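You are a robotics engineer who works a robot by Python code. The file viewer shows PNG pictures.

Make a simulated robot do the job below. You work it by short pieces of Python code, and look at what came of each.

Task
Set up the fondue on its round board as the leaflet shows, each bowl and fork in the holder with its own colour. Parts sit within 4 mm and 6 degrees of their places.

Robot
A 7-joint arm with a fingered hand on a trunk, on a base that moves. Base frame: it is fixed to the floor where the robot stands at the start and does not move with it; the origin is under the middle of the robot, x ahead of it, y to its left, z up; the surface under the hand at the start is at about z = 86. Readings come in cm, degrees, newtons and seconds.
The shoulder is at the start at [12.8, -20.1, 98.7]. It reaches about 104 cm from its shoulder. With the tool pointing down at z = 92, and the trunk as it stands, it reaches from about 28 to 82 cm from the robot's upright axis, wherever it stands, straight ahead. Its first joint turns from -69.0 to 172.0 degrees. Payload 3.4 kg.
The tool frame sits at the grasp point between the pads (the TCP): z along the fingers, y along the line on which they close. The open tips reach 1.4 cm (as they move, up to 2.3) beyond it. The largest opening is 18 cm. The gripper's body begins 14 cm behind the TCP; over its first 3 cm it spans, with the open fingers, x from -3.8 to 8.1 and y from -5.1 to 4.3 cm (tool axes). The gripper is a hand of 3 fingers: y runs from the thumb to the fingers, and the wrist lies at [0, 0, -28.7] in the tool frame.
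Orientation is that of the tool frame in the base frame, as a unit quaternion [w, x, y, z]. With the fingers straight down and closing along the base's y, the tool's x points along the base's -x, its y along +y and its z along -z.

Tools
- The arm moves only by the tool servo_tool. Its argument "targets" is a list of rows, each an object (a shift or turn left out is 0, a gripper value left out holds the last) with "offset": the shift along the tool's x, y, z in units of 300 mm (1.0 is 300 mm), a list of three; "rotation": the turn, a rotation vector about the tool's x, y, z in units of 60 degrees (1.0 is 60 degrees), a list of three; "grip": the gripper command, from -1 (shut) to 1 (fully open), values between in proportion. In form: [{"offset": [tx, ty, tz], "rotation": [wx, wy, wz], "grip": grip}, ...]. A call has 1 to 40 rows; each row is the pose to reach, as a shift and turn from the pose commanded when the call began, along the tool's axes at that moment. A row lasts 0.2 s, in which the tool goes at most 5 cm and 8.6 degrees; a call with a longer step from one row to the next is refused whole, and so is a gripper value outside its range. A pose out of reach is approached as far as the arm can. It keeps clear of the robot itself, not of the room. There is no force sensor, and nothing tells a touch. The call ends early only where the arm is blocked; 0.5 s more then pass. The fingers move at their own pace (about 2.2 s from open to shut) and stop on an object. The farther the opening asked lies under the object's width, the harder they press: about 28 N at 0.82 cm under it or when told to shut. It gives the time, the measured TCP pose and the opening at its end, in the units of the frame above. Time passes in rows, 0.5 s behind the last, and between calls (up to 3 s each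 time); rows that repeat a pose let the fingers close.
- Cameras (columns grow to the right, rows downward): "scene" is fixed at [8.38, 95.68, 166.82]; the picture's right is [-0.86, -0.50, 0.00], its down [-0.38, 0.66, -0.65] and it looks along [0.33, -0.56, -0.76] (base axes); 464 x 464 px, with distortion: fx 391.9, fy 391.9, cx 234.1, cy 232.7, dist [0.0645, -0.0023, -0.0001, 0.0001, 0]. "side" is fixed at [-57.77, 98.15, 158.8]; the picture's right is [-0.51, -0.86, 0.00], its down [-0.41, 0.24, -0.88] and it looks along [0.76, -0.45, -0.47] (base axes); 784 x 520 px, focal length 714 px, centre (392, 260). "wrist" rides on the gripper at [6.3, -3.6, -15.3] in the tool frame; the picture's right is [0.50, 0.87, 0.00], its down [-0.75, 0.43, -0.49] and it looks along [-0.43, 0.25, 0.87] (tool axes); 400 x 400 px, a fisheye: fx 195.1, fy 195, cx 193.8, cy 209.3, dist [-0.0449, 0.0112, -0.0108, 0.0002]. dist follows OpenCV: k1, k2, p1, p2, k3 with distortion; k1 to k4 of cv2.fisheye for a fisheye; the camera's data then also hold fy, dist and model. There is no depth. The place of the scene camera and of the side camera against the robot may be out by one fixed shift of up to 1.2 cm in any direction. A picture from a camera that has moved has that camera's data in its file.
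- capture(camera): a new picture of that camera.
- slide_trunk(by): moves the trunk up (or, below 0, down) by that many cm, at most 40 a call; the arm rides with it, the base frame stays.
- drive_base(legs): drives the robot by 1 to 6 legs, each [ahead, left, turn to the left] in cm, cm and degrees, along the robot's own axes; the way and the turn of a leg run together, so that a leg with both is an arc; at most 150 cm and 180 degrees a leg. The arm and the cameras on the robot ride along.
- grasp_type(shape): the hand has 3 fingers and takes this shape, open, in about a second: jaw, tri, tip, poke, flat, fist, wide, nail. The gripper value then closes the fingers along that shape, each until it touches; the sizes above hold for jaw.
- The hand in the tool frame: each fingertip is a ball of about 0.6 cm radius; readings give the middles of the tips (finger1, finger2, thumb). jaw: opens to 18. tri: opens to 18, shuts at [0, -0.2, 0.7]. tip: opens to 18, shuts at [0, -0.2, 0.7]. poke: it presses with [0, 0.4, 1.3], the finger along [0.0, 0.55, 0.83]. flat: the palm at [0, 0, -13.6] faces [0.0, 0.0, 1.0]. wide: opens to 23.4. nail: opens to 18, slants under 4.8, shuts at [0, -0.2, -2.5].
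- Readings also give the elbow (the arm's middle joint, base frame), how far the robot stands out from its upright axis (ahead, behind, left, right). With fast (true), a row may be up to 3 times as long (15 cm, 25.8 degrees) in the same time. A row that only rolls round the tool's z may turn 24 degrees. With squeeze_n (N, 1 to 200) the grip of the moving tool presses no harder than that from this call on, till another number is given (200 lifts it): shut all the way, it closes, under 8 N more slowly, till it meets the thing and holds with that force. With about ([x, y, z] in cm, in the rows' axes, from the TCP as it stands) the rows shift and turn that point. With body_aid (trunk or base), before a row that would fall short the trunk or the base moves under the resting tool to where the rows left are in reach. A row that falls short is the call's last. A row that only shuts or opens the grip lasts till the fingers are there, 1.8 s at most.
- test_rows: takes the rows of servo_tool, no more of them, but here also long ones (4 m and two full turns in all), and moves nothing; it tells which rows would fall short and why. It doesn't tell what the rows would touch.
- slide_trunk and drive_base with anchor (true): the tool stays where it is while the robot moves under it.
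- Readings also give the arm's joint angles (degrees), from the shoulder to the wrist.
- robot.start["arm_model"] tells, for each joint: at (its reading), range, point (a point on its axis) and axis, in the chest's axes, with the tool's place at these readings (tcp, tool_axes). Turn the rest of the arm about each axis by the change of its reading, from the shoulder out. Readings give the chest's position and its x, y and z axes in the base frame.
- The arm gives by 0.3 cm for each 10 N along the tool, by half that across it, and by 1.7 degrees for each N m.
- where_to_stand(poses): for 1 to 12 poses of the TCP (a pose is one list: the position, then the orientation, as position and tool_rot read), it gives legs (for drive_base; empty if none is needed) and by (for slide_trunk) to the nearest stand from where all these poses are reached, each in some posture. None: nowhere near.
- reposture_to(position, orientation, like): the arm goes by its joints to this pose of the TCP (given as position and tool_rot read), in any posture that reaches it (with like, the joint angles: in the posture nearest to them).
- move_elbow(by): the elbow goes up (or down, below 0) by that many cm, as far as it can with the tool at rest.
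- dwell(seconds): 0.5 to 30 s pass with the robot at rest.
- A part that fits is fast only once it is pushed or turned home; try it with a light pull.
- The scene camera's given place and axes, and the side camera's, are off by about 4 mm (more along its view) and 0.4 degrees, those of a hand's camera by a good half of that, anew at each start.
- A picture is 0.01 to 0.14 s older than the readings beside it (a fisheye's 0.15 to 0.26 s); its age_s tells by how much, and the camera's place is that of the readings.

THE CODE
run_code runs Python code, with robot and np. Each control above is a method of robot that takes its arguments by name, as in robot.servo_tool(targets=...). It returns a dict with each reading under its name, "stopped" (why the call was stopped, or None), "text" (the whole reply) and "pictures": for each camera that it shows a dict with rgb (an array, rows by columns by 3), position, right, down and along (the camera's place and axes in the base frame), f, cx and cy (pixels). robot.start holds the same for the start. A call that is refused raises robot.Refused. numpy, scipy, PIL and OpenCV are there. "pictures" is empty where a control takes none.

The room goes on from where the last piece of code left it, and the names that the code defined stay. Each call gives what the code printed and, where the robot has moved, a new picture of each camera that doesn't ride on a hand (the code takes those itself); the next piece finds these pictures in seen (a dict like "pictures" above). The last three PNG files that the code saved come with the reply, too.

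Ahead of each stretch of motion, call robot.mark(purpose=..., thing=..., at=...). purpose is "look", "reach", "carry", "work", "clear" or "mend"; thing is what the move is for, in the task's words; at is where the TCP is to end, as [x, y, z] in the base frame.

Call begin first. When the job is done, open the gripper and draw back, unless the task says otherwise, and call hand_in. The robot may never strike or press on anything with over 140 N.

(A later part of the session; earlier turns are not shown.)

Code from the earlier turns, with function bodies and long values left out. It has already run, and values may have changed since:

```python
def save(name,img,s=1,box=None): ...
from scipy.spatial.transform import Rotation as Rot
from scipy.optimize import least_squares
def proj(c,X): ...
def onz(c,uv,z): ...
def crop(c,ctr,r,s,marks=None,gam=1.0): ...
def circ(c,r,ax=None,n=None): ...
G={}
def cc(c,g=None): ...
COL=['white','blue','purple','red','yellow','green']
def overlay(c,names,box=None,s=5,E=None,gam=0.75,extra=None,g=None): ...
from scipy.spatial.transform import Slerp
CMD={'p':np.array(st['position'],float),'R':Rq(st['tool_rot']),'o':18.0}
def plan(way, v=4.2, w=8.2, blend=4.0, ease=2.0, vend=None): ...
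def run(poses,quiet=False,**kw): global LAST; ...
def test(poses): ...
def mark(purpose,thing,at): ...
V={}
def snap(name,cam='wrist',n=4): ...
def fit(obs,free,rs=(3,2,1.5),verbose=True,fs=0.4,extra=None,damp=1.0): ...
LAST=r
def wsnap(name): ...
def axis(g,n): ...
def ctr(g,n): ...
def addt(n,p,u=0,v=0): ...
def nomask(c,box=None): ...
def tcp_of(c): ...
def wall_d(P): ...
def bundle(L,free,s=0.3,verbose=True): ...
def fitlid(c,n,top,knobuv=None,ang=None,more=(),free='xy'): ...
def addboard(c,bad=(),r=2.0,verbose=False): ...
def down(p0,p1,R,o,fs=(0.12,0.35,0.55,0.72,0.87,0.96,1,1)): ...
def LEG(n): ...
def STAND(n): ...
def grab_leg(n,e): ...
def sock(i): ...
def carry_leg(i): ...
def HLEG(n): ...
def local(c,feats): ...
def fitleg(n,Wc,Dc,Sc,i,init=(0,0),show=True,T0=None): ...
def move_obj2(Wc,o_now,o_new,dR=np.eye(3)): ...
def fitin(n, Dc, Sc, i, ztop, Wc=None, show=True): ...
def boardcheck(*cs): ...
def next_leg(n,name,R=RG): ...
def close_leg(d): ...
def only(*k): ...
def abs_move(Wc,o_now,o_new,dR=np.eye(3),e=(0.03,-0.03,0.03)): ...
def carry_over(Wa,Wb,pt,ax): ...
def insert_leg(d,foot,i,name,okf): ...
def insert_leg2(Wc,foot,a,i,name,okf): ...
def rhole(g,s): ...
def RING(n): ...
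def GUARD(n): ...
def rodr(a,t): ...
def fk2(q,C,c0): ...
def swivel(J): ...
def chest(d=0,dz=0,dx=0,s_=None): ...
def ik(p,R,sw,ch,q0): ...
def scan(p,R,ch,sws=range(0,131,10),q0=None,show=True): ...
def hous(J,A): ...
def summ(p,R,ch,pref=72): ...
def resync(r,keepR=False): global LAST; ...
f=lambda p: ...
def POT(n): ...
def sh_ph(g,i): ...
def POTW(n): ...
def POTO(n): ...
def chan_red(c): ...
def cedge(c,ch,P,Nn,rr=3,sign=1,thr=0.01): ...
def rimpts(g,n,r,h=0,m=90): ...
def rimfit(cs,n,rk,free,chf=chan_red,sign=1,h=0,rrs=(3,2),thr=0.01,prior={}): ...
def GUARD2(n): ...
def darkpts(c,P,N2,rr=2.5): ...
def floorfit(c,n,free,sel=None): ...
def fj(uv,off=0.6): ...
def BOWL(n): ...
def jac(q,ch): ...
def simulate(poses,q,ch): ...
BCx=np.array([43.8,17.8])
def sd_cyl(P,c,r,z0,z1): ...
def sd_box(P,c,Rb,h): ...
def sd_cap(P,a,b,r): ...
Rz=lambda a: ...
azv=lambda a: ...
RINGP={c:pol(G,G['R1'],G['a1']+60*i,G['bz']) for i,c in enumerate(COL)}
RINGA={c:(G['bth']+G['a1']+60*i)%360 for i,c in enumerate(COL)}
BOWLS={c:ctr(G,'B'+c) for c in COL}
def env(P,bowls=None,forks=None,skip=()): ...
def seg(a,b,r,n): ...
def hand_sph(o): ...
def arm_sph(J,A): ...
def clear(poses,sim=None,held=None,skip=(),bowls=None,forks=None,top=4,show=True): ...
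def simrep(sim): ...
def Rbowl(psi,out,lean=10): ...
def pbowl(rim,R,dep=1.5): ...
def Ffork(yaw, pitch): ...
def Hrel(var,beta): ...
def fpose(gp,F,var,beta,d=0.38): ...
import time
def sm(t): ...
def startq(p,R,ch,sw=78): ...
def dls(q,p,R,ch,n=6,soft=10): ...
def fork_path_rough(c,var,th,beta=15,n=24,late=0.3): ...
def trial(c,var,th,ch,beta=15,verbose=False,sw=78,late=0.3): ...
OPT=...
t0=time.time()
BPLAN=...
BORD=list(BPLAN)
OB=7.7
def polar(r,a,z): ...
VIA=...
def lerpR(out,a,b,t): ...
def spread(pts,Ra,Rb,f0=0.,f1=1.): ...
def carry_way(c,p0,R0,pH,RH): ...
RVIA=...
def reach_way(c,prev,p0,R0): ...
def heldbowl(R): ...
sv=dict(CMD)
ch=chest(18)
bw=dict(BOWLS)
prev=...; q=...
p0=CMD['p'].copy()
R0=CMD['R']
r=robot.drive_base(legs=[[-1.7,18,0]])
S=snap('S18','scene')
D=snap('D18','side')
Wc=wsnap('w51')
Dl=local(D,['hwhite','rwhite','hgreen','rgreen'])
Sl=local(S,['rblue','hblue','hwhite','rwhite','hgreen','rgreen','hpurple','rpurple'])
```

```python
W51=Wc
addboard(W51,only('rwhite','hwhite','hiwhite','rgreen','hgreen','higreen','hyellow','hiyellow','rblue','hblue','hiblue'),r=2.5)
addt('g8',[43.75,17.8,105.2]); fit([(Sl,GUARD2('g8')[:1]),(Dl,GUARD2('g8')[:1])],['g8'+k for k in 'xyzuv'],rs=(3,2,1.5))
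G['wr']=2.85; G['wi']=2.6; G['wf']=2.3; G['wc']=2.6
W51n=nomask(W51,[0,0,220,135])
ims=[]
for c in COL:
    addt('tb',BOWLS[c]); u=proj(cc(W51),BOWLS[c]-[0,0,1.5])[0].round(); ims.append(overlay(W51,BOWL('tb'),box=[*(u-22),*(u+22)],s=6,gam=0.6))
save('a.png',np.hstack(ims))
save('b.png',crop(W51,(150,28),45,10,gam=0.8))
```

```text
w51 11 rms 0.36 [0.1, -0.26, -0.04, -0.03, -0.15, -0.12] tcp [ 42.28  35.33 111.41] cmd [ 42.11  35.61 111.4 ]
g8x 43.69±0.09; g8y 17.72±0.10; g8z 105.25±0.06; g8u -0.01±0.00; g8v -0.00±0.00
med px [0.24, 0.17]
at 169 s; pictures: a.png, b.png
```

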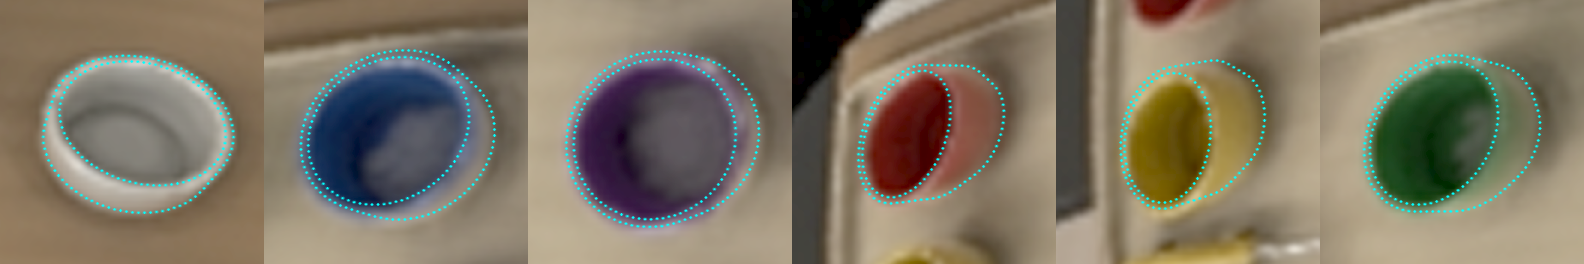

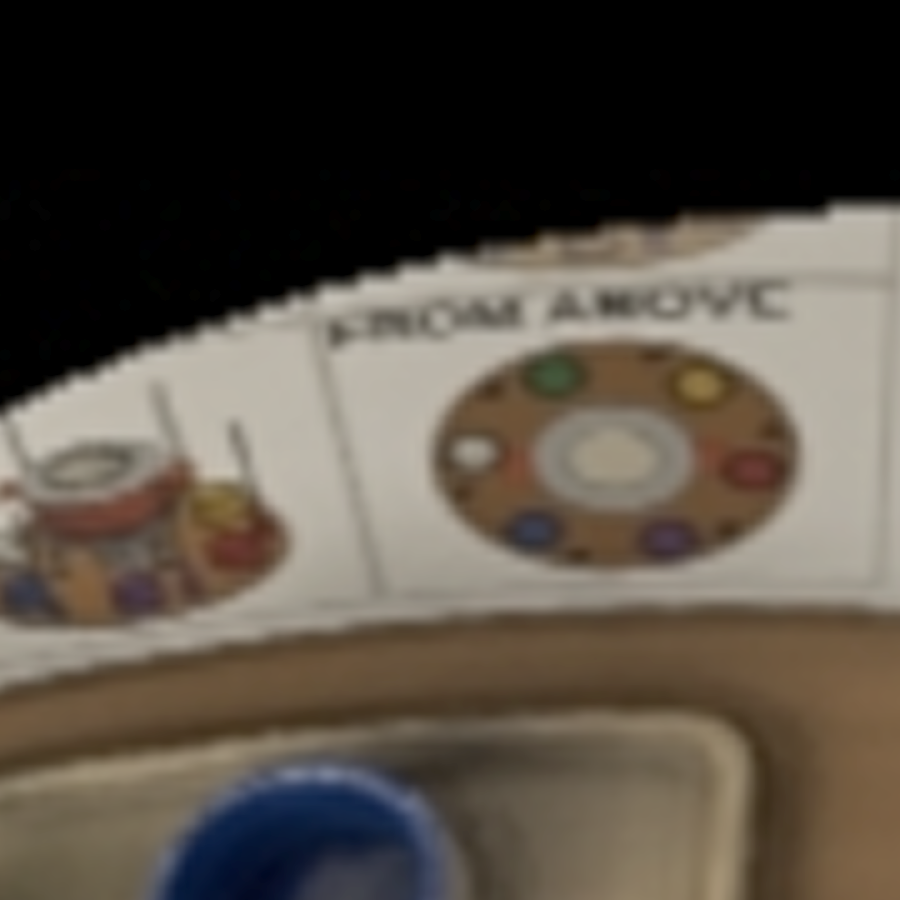

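```python
def pick_bowl(c,prev,pre=None):
    w,p,R=reach_way(c,prev,CMD['p'],CMD['R'])
    p=p-[0.03,-0.02,0.08]
    ps=plan(w[:-1]+[(p+[0,0,2.2],R,OB)],blend=4,ease=1.6)
    ps+=[(p+[0,0,dz],R,OB) for dz in (1.5,0.8,0.3,0.05,0)]
    sim=simulate(ps,LAST['joint angles'],chest()); simrep(sim)
    m,_=clear(ps,sim,bowls={k:v for k,v in BOWLS.items() if k not in(c,prev)},skip=[(f,k) for f in('f1','f2','th') for k in('board','counter')]); assert m>1.2 and test(ps)
    mark('reach',c+' bowl',p); run(ps,quiet=True)
    run([(p,R,0.0)]*2,squeeze_n=7.5)
    return p,R
def fitbowl(n,p0,cs,free='xyzuv',ex=None):
    addt(n,p0); fit([(c,BOWL(n)) for c in cs],[n+k for k in free],rs=(2.5,1.5,1.2),extra=ex); return ctr(G,n),axis(G,n)
p,R=pick_bowl('blue',None)
Wc=wsnap('wb_blue'); S=snap('S19','scene'); D=snap('D19','side')
addt('tb',BOWLS['blue']); print(tcp_of(Wc)[0])
save('a.png',overlay(Wc,BOWL('tb'),box=[130,120,260,250],s=7,gam=0.6))
u=proj(cc(D),BOWLS['blue'])[0].round(); save('b.png',overlay(D,BOWL('tb'),box=[*(u-45),*(u+45)],s=8,gam=0.6))
```

```text
maxerr 0.00 qmin [112, 11, -100, 77, -85, 87, -83] qmax [133, 33, -95, 96, -60, 101, -8]
   clear: th-bpurple 2.9@17; th-bgreen 3.1@17; f1-leaflet 3.6@17; f2-bpurple 4.6@15
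t 174.4 stop None pos [55.62, 48.5, 89.73] err [ 0.14 -0.07  0.05] rot err [0.1  0.1  0.12] open 5.34
   q [112.2, 11.4, -100.5, 79.2, -85.1, 86.7, -81.6] elbow [39.48, 17.75, 121.66] chest [0.82, 42.16, 113.09] tips [[2.9, 1.69, 0.66], [-2.82, 1.68, 0.68], [-0.01, -3.11, 0.68]]
[55.6244231  48.51399055 89.79521934]
at 174 s; pictures: scene, side, a.png, b.png
```

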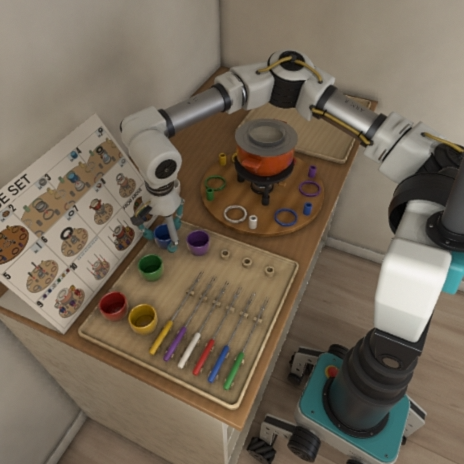

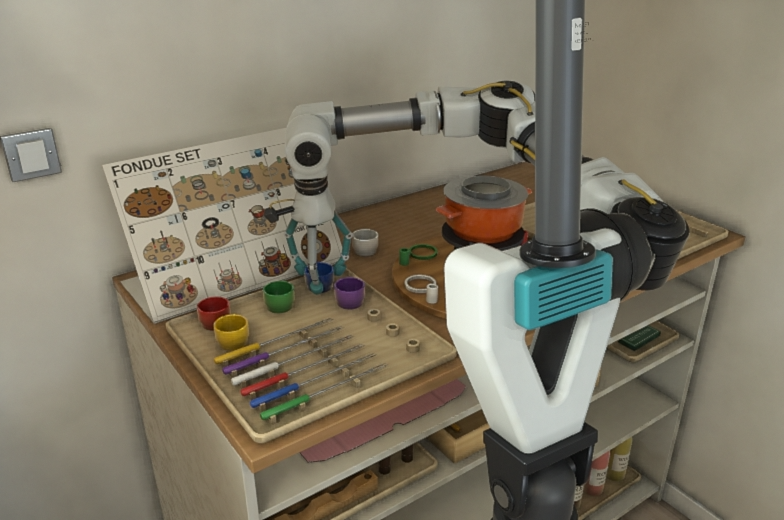

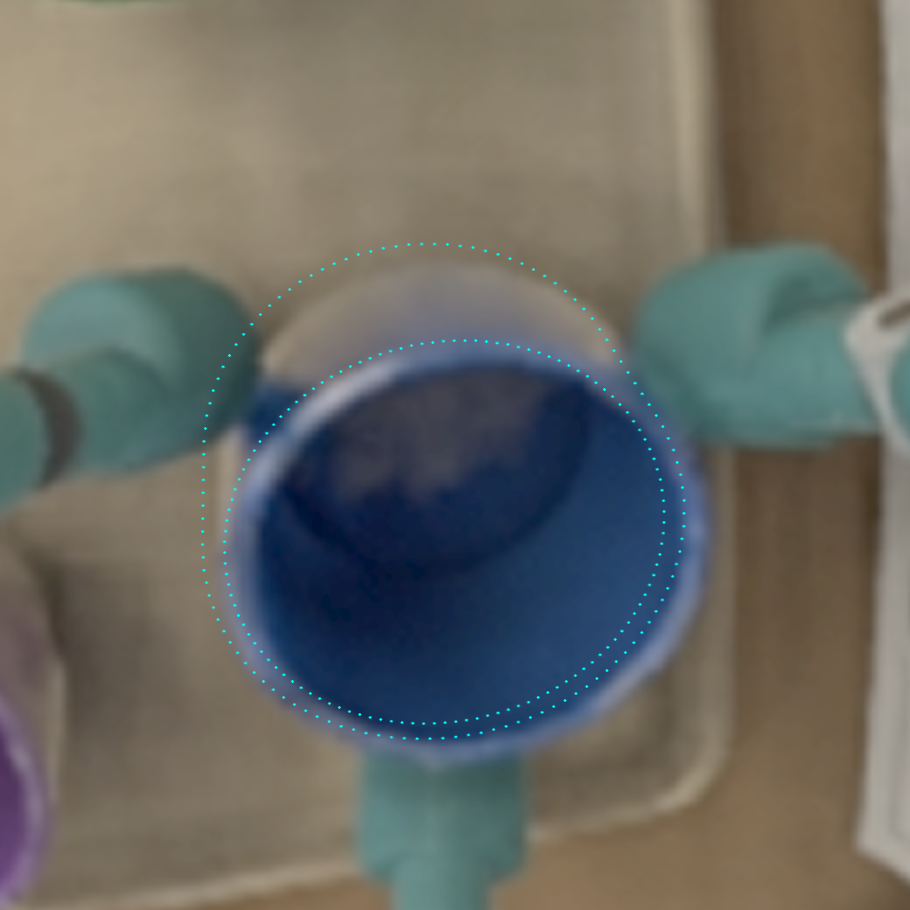

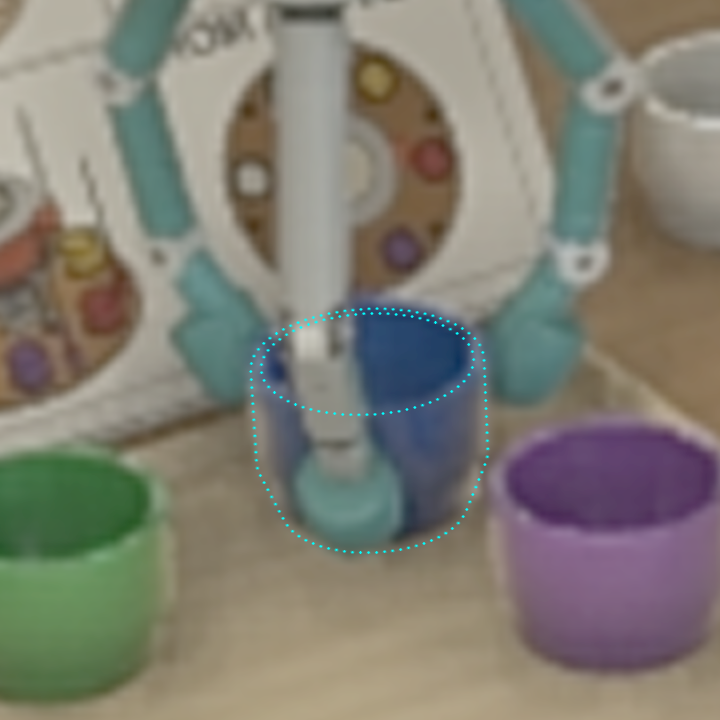

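```python
def chan_lum(c):
    a=c['rgb'].astype(float); return np.log(a.sum(2)+30)*0.3
def rimfit2(cs,n,free,rrs=(5,3,2),prior={}):
    rimfit(cs,n,'wi',free,chf=chan_lum,rrs=rrs,thr=0.006,prior=prior)
Wn=nomask(Wc); addt('tb',BOWLS['blue']+[0.2,-0.3,0])
rimfit2([Wn],'tb',['tbx','tby','tbz','tbu','tbv'])
Dn=nomask(D); Sn=nomask(S)
save('a.png',overlay(Wc,BOWL('tb'),box=[130,120,260,250],s=7,gam=0.6))
u=proj(cc(D),BOWLS['blue'])[0].round(); u2=proj(cc(S),BOWLS['blue'])[0].round()
save('b.png',np.hstack([overlay(D,BOWL('tb'),box=[*(u-30),*(u+30)],s=10,gam=0.6),crop(V['D18'],u,30,10,gam=0.6)]))
save('c.png',np.hstack([overlay(S,BOWL('tb'),box=[*(u2-25),*(u2+25)],s=12,gam=0.6),crop(V['S18'],u2,25,12,gam=0.6)]))
```

```text
{'tbx': 55.931, 'tby': 48.096, 'tbz': 90.373, 'tbu': -0.001, 'tbv': 0.039} bias [-0.] n [90] med 0.1
at 174 s; pictures: a.png, b.png, c.png
```

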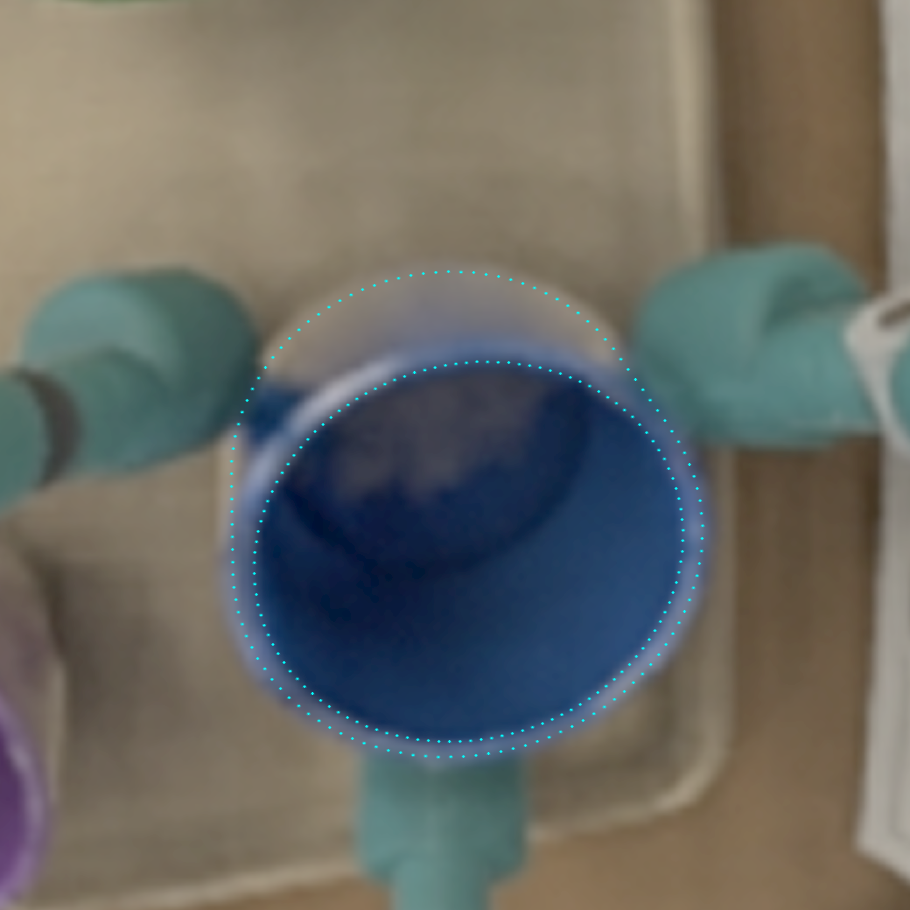

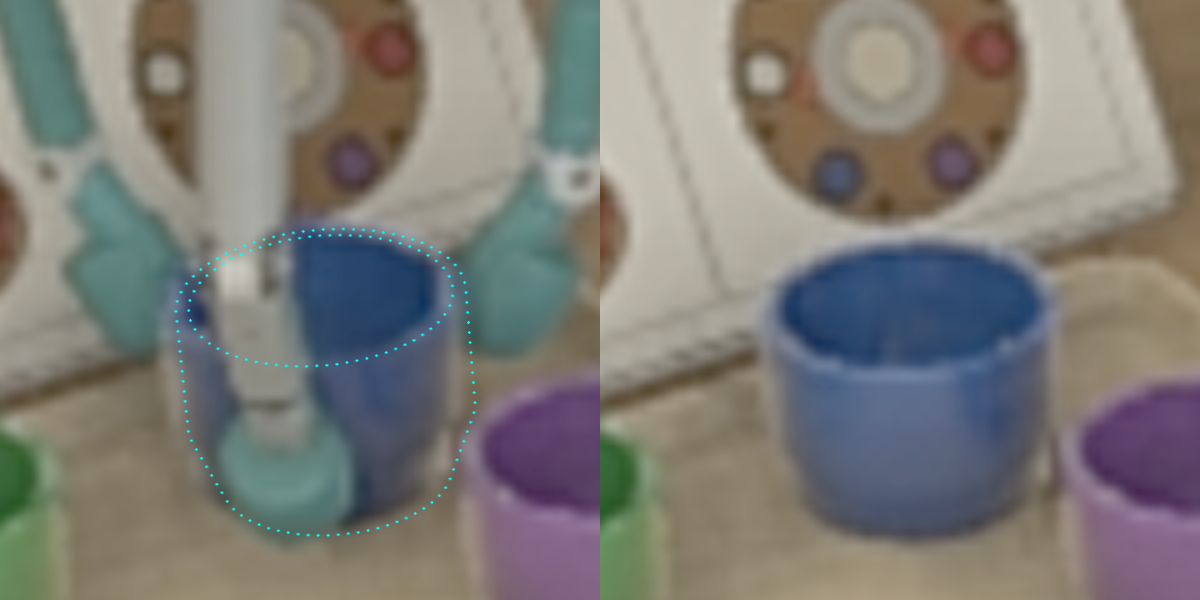

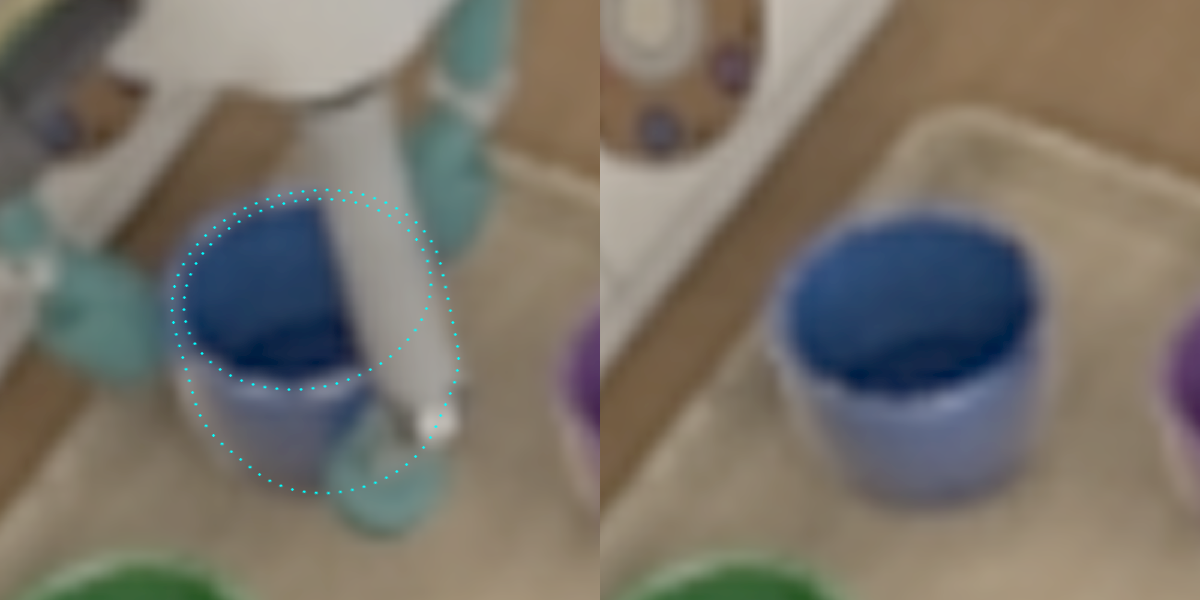

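```python
addt('tb',[55.9,48.15,90.56]); rimfit([Wn],'tb','wi',['tbx','tby','wi'],chf=chan_lum,rrs=(3,2),thr=0.006); G['wr']=G['wi']+0.32
def carry_bowl(c,Wc,rim,h=1.3):
    out,psi0,psi1=BPLAN[c]; p0=CMD['p'].copy(); R0=CMD['R']
    pH,RH=abs_move(Wc,rim,RINGP[c]+[0,0,3.97+h],Rz(psi1-psi0),e=(0.05,-0.02,0.06))
    w=carry_way(c,p0,R0,pH,RH)
    first=[(p0+[0,0,dz],R0,0.0) for dz in (0.3,1.2)]; sv=dict(CMD); CMD['p']=first[-1][0]
    ps=first+plan(w[:-1]+[(pH+azv(RINGA[c])*0.25+[0,0,0.7],RH,0.0)],v=3.9,blend=4,ease=1.6); CMD.update(sv)
    ps+=[(pH+azv(RINGA[c])*0.08+[0,0,0.3],RH,0.0),(pH,RH,0.0),(pH,RH,0.0)]
    p2=[(a,b,5.4) for a,b,_ in ps]; sim=simulate(p2,LAST['joint angles'],chest()); simrep(sim)
    m,_=clear(p2,sim,held=heldbowl(R0),bowls={k:v for k,v in BOWLS.items() if k!=c},skip=[(f,k) for f in('f1','f2','th','held') for k in('board','counter')]); assert m>1.2 and test(ps)
    mark('carry',c+' bowl',pH-[0,0,h]); run(ps,squeeze_n=9)
rim=ctr(G,'tb'); Wg=Wc
carry_bowl('blue',Wg,rim)
Wc=wsnap('wh_blue'); S=snap('S20','scene')
save('a.png',Wc['rgb'],2.2)
```

```text
{'tbx': 55.839, 'tby': 48.356, 'wi': 2.275} bias [0.05] n [56] med 0.32
   maxerr 0.00 qmin [112, 11, -100, 78, -85, 87, -83] qmax [125, 53, -91, 136, -72, 95, -54]
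   clear: f2-hblue 2.4@17; held-hblue 2.4@15; held-bpurple 2.9@0; th-bpurple 2.9@0
t 178.4 stop None pos [32.33, 25.84, 92.12] err [ 0.14 -0.04  0.08] rot err [-0.1   0.26 -0.08] open 5.32
   q [117.9, 52.6, -96.2, 135.5, -83.3, 93.2, -63.6] elbow [26.53, -6.21, 121.96] chest [0.39, 41.91, 113.47] tips [[2.9, 1.69, 0.66], [-2.82, 1.68, 0.68], [-0.01, -3.11, 0.68]]
at 178 s; pictures: scene, side, a.png
```

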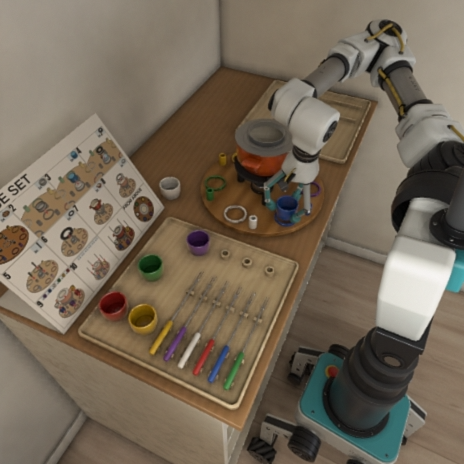

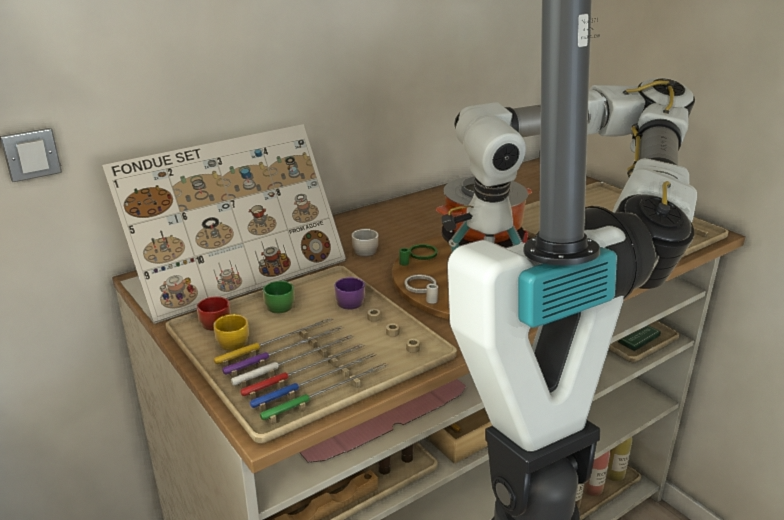

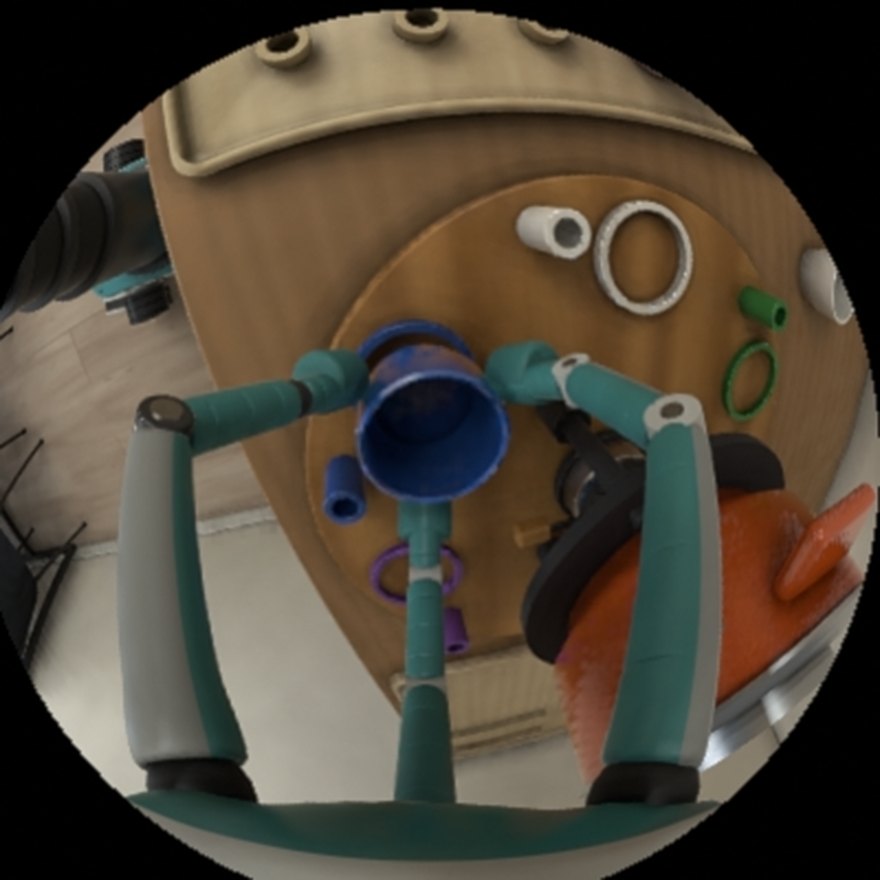

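```python
G['wi']=2.57; G['wr']=2.88
addboard(Wc,only('rwhite','hwhite','hiwhite','rgreen','hgreen','higreen','hblue','hiblue','hipurple'),r=2.5)
Wn=nomask(Wc); g,ax=carry_over(Wg,Wc,np.array([55.92,48.17,90.55]),np.array([0,0,1.])); print(g)
addt('tb',g); rimfit2([Wn],'tb',['tbx','tby','tbz','tbu','tbv'],rrs=(3,2))
Sl=nomask(local(S,['hwhite','rwhite','hgreen','rgreen']))
print(RINGP['blue'])
u2=proj(cc(S),ctr(G,'tb')-[0,0,2])[0].round()
save('a.png',overlay(Wc,BOWL('tb')+['ro_blue','ri_blue','h_blue'],box=[130,125,260,255],s=7,gam=0.6))
save('c.png',overlay(Sl,BOWL('tb')+['ro_blue','ri_blue','h_blue'],box=[*(u2-30),*(u2+30)],s=14,gam=0.6))
```

```text
wh_blue 9 rms 0.22 [-0.04, 0.04, 0.07, -0.03, -0.05, -0.08] tcp [32.39 25.84 92.22] cmd [32.19 25.88 92.04]
[32.66902226 25.48027634 92.97584352]
{'tbx': 32.577, 'tby': 25.693, 'tbz': 93.297, 'tbu': -0.007, 'tbv': -0.004} bias [0.] n [90] med 0.22
  local S 4 [-0.13  0.14]
[32.44676301 25.68825853 87.59488042]
at 178 s; pictures: a.png, c.png
```

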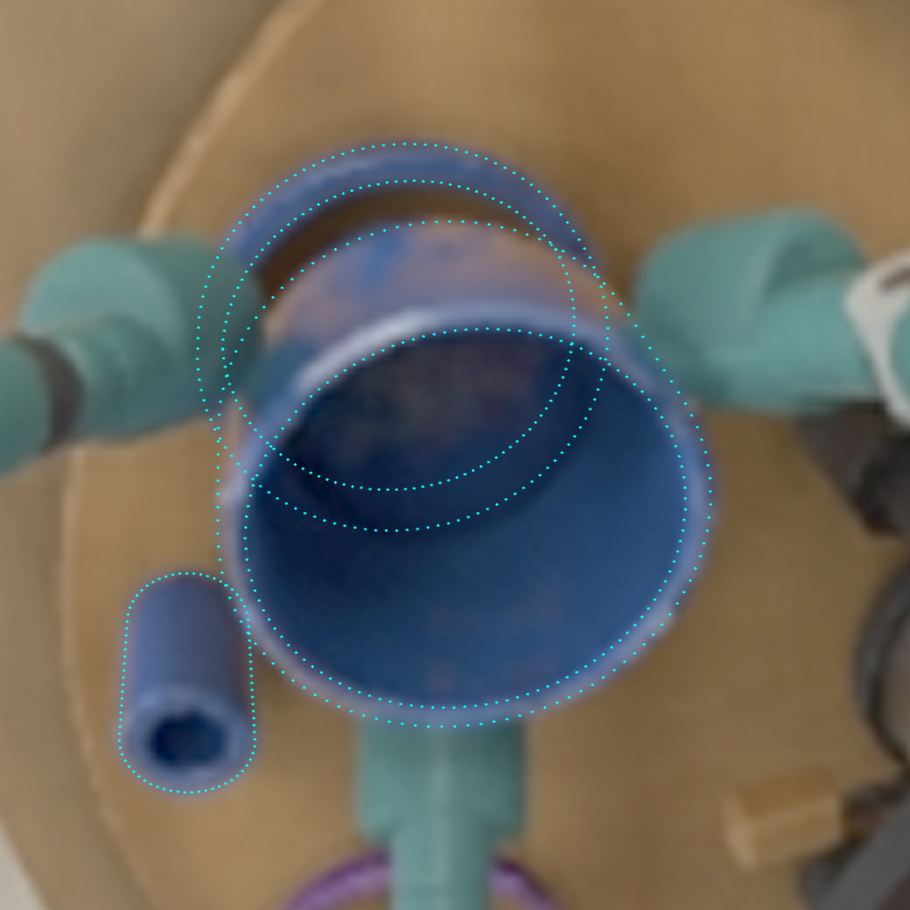

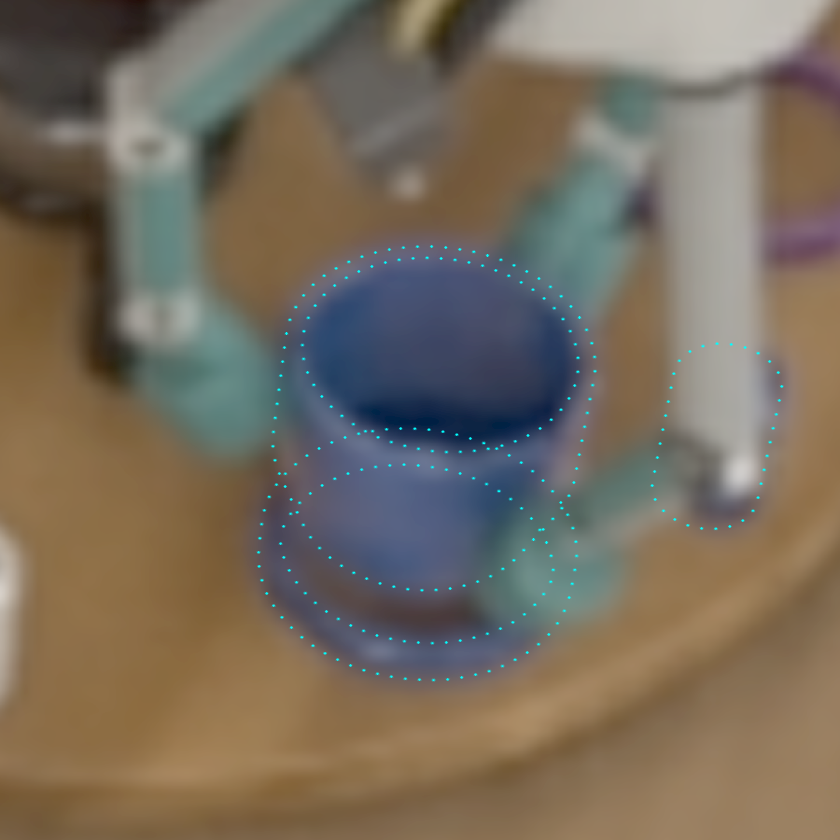

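```python
def rimfit(cs,n,rk,free,chf=chan_red,sign=1,h=0,rrs=(3,2),thr=0.01,prior={}):
    for it,rr in enumerate(rrs):
        obs=[]
        for c in cs:
            c2=cc(c); P=proj(c2,rimpts(G,n,G[rk],h)); Nn=proj(c2,rimpts(G,n,G[rk]+0.05,h))-P
            T=np.roll(P,-1,0)-np.roll(P,1,0); N2=np.c_[T[:,1],-T[:,0]]; N2/=np.linalg.norm(N2,axis=1)[:,None]; N2*=np.sign(np.sum(N2*Nn,1))[:,None]
            e=cedge(c,chf(c),P,N2,rr,sign,thr); k=[i for i,x in enumerate(e) if x is not None]
            obs.append((c2,k,np.array([e[i] for i in k]),N2[k]))
        g=dict(G)
        def f(x):
            g.update(zip(free,x)); X=rimpts(g,n,g[rk],h)
            return np.concatenate([np.sum((proj(c2,X[k])-e)*N2,1)-x[len(free)+j] for j,(c2,k,e,N2) in enumerate(obs)]+[x[len(free):]*1.5]+[[(g[k]-v[0])/v[1]*0.3 for k,v in prior.items()]])
        s=least_squares(f,np.r_[[G[k] for k in free],np.zeros(len(cs))],loss='soft_l1',f_scale=0.5)
        if it: s=least_squares(f,s.x,loss='cauchy',f_scale=0.3)
        G.update(zip(free,s.x))
    med=np.median(np.abs(s.fun))
    print({k:round(float(G[k]),3) for k in free},'bias',s.x[len(free):].round(2),'n',[len(o[1]) for o in obs],'med',med.round(2)); return med,len(obs[0][1])
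def inhand_bowl(Wc,p0):
    addt('tb',p0); G['wi2']=2.55
    med,n=rimfit([nomask(Wc)],'tb','wi2',['tbx','tby','wi2'],chf=chan_lum,rrs=(5,3,2),thr=0.006)
    return ctr(G,'tb'),(med<0.45 and n>70 and 2.42<G['wi2']<2.68)
rim,ok=inhand_bowl(Wg,[55.8,48.3,90.57]); print(ok)
g,ax=carry_over(Wg,Wc,rim,np.array([0,0,1.])); print(g)
rim2,ok=inhand_bowl(Wc,g); print(ok)
```

```text
{'tbx': 55.856, 'tby': 48.364, 'wi2': 2.291} bias [0.09] n [58] med 0.32
False
[32.61505897 25.67684533 92.99551298]
{'tbx': 32.613, 'tby': 25.493, 'wi2': 2.633} bias [0.02] n [90] med 0.24
True
at 178 s; pictures: none, as the robot has not moved
```

```python
c=nomask(Wg); addt('tb',[55.9,48.15,90.57]); c2=cc(c); P=proj(c2,rimpts(G,'tb',2.6)); Nn=proj(c2,rimpts(G,'tb',2.65))-P; Nn/=np.linalg.norm(Nn,axis=1)[:,None]
e=cedge(c,chan_lum(c),P,Nn,4,1,0.006); e=np.array([x for x in e if x is not None]); print(len(e))
X=onz(c2,e,90.57); A=np.c_[2*X[:,:2],np.ones(len(X))]; s=np.linalg.lstsq(A,(X[:,:2]**2).sum(1),rcond=None)[0]; print(s[:2],np.sqrt(s[2]+s[0]**2+s[1]**2))
save('a.png',crop(c,(195,190),55,8,marks=e,gam=0.6))
print(circ([0,0,0],1,[0,0,1.],4))
```

```text
90
[55.90249095 48.20290587] 2.5949645142924793
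[[-0.85869342  0.51521605  0.        ]
 [-0.51521605 -0.85869342  0.        ]
 [ 0.85869342 -0.51521605  0.        ]
 [ 0.51521605  0.85869342  0.        ]]
at 178 s; pictures: a.png
```

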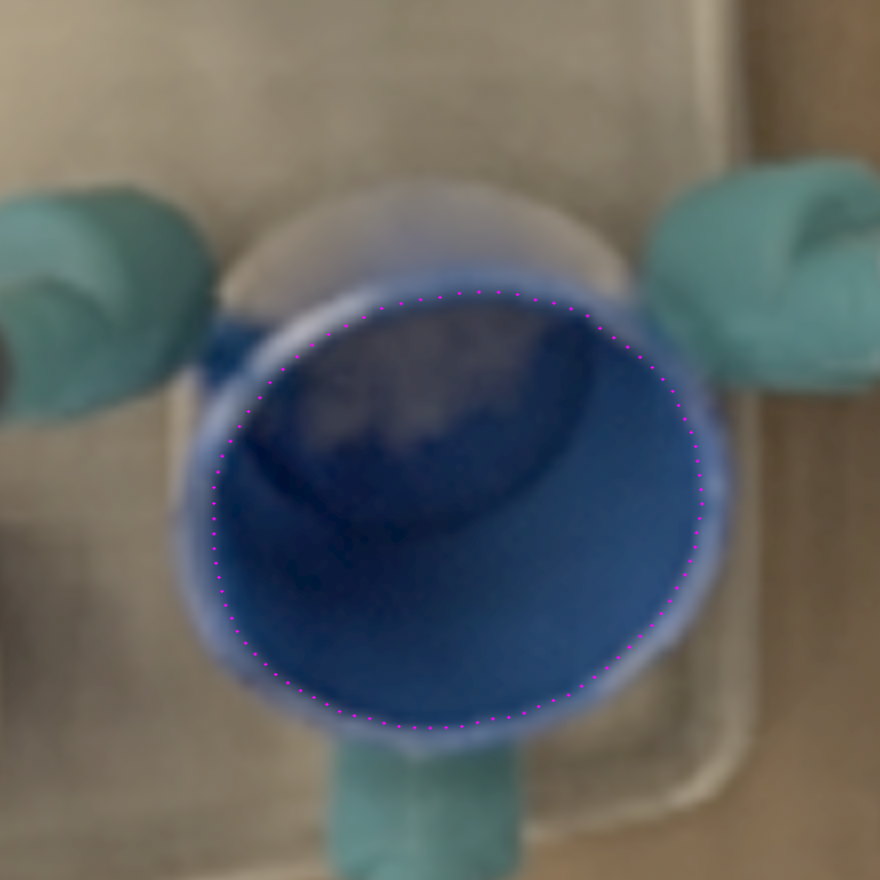

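```python
def inhand_bowl(Wc,p0,show=None):
    c=nomask(Wc); c2=cc(c); p=np.array(p0,float); r=2.6
    for rr in (6,4,2.5):
        P=proj(c2,circ(p,r,None,90)); Nn=proj(c2,circ(p,r+0.05,None,90))-P; Nn/=np.linalg.norm(Nn,axis=1)[:,None]
        e=np.array([x for x in cedge(c,chan_lum(c),P,Nn,rr,1,0.004) if x is not None]); X=onz(c2,e,p[2])
        s=least_squares(lambda x:np.r_[np.hypot(X[:,0]-x[0],X[:,1]-x[1])-x[2],(x[2]-2.6)*1.0],[p[0],p[1],r],loss='soft_l1',f_scale=0.04); p[:2]=s.x[:2]; r=s.x[2]
    med=np.median(np.abs(s.fun)); print('  rim',p.round(2),'r',r.round(2),'n',len(e),'med',med.round(3))
    if show: save(show,crop(c,(195,190),60,6,marks=np.vstack([proj(c2,circ(p,r,None,60))]),gam=0.6))
    return p,(med<0.04 and len(e)>65 and 2.45<r<2.75)
rim,ok=inhand_bowl(Wg,[55.8,48.3,90.57]); g,_=carry_over(Wg,Wc,rim,np.array([0,0,1.])); print(g)
rim2,ok2=inhand_bowl(Wc,g); assert ok and ok2
def lower_bowl(c,Wc,rim):
    p1,R1=abs_move(Wc,rim,RINGP[c]+[0,0,3.97-0.1],np.eye(3),e=(0.1,-0.03,0.1))
    print('  shift',(p1-CMD['p']).round(2)); assert np.linalg.norm((p1-CMD['p'])[:2])<0.6
    mark('carry',c+' bowl',p1); run(down(CMD['p'],p1,R1,0.0,fs=(0.15,0.35,0.58,0.8,0.94,1,1)))
lower_bowl('blue',Wc,rim2)
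Wd=wsnap('wd_blue'); S=snap('S21','scene')
addboard(Wd,only('rwhite','hwhite','hiwhite','rgreen','hgreen','higreen','hblue','hiblue','hipurple'),r=2.5)
g,_=carry_over(Wc,Wd,rim2,np.array([0,0,1.])); rim3,ok=inhand_bowl(Wd,g); print(rim3-RINGP['blue'])
addt('tb',rim3); Sl=nomask(local(S,['hwhite','rwhite','hgreen','rgreen']))
save('a.png',np.hstack([overlay(Wd,BOWL('tb')+['ro_blue'],box=[130,125,260,255],s=6,gam=0.6),overlay(Sl,BOWL('tb')+['ro_blue'],box=[*(u2-30),*(u2+30)],s=13,gam=0.6)]))
```

```text
rim [55.9  48.2  90.57] r 2.6 n 90 med 0.021
[32.64975084 25.51416904 92.9957903 ]
  rim [32.62 25.5  93.  ] r 2.63 n 90 med 0.026
  shift [-0.07  0.18 -1.45]
t 179.8 stop None pos [32.16, 26.11, 90.74] err [0.04 0.05 0.15] rot err [-0.1   0.26 -0.08] open 5.32
   q [116.3, 52.2, -96.9, 136.2, -85.4, 92.2, -62.3] elbow [26.75, -6.24, 121.18] chest [0.38, 41.93, 113.48] tips [[2.9, 1.69, 0.66], [-2.82, 1.68, 0.68], [-0.01, -3.11, 0.68]]
wd_blue 9 rms 0.2 [0.07, -0.07, -0.11, -0.04, -0.09, -0.04] tcp [32.2  25.99 90.64] cmd [32.12 26.06 90.59]
  rim [32.45 25.66 91.42] r 2.63 n 90 med 0.022
[ 2.43005686e-03 -2.97493092e-02  3.82118486e+00]
  local S 4 [-0.09  0.13]
at 180 s; pictures: scene, side, a.png
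```

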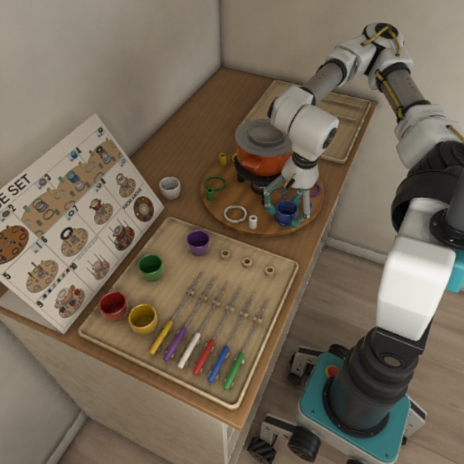

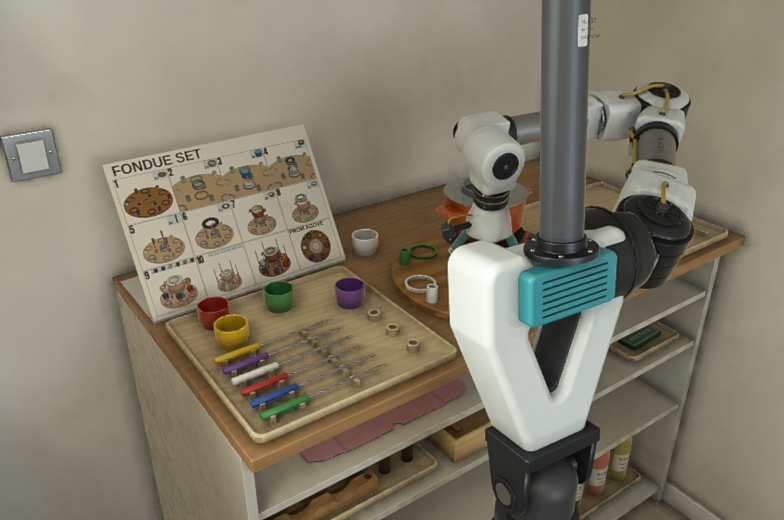

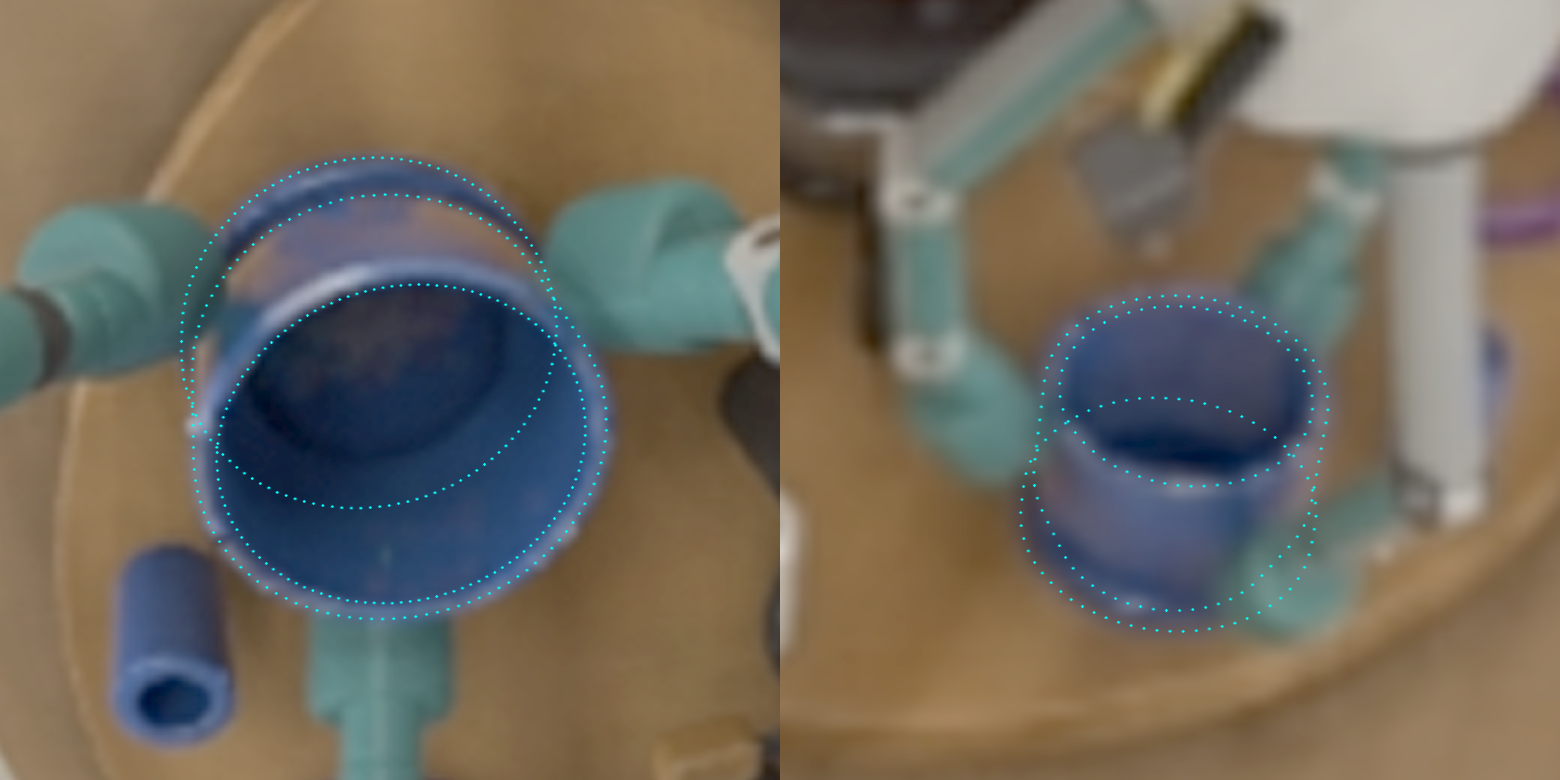

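```python
def release_bowl(c):
    p0=CMD['p'].copy(); R0=CMD['R']; mark('clear',c+' bowl',p0+azv(RINGA[c])*1.6+[0,0,5])
    up_=-R0[:,2]
    run([(p0,R0,OB),(p0+up_*0.4,R0,OB),(p0+up_*1.5,R0,OB)],quiet=True); BOWLS[c]=RINGP[c]+[0,0,4]
    return p0
def reach_way(c,prev,p0,R0):
    out,psi,_=BPLAN[c]; R=Rbowl(psi,out); p=pbowl(BOWLS[c],R)
    pts=[p0+azv(RINGA[prev])*1.3+[0,0,3.8]]+RVIA[c]+[p+[0,0,6.5]]
    Rs=spread(pts,R0,R,0.15,0.9)
    return [(a,b,OB) for a,b in zip(pts,Rs)]+[(p+[0,0,3.2],R,OB)],p,R
release_bowl('blue')
p,R=pick_bowl('white','blue')
Wg=wsnap('wb_white'); S=snap('S22','scene')
rim,ok=inhand_bowl(Wg,BOWLS['white']+azv(42+90)*-0.3+[0,0,0.05],show='a.png'); print(ok)
addt('tb',RINGP['blue']+[0,0,3.97]); Sl=nomask(local(S,['hwhite','rwhite','hgreen','rgreen'])); fit([(Sl,BOWL('tb')[1:])],['tbx','tby'],rs=(2,1.5))
save('b.png',overlay(Sl,BOWL('tb')+['ro_blue'],box=[*(u2-30),*(u2+30)],s=11,gam=0.6))
```

```text
maxerr 0.00 qmin [109, 22, -102, 65, -88, 88, -91] qmax [123, 52, -91, 136, -73, 96, -54]
   clear: th-leaflet 2.0@19; f2-hblue 2.3@0; f1-leaflet 2.6@19; f1-handle 3.9@0
t 187.9 stop None pos [66.18, 32.43, 89.29] err [ 0.23 -0.14 -0.1 ] rot err [-0.16  0.2  -0.13] open 5.43
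   q [109.5, 22.6, -102.0, 66.2, -87.3, 87.7, -89.4] elbow [37.94, 10.44, 119.98] chest [0.69, 42.09, 113.32] tips [[2.94, 1.67, 0.67], [-2.79, 1.61, 0.61], [-0.04, -3.3, 0.71]]
  rim [66.15 32.6  90.29] r 2.53 n 90 med 0.025
True
  local S 4 [-0.07  0.13]
tbx 32.43±0.07; tby 25.65±0.07
med px [0.11]
at 188 s; pictures: scene, side, a.png, b.png
```

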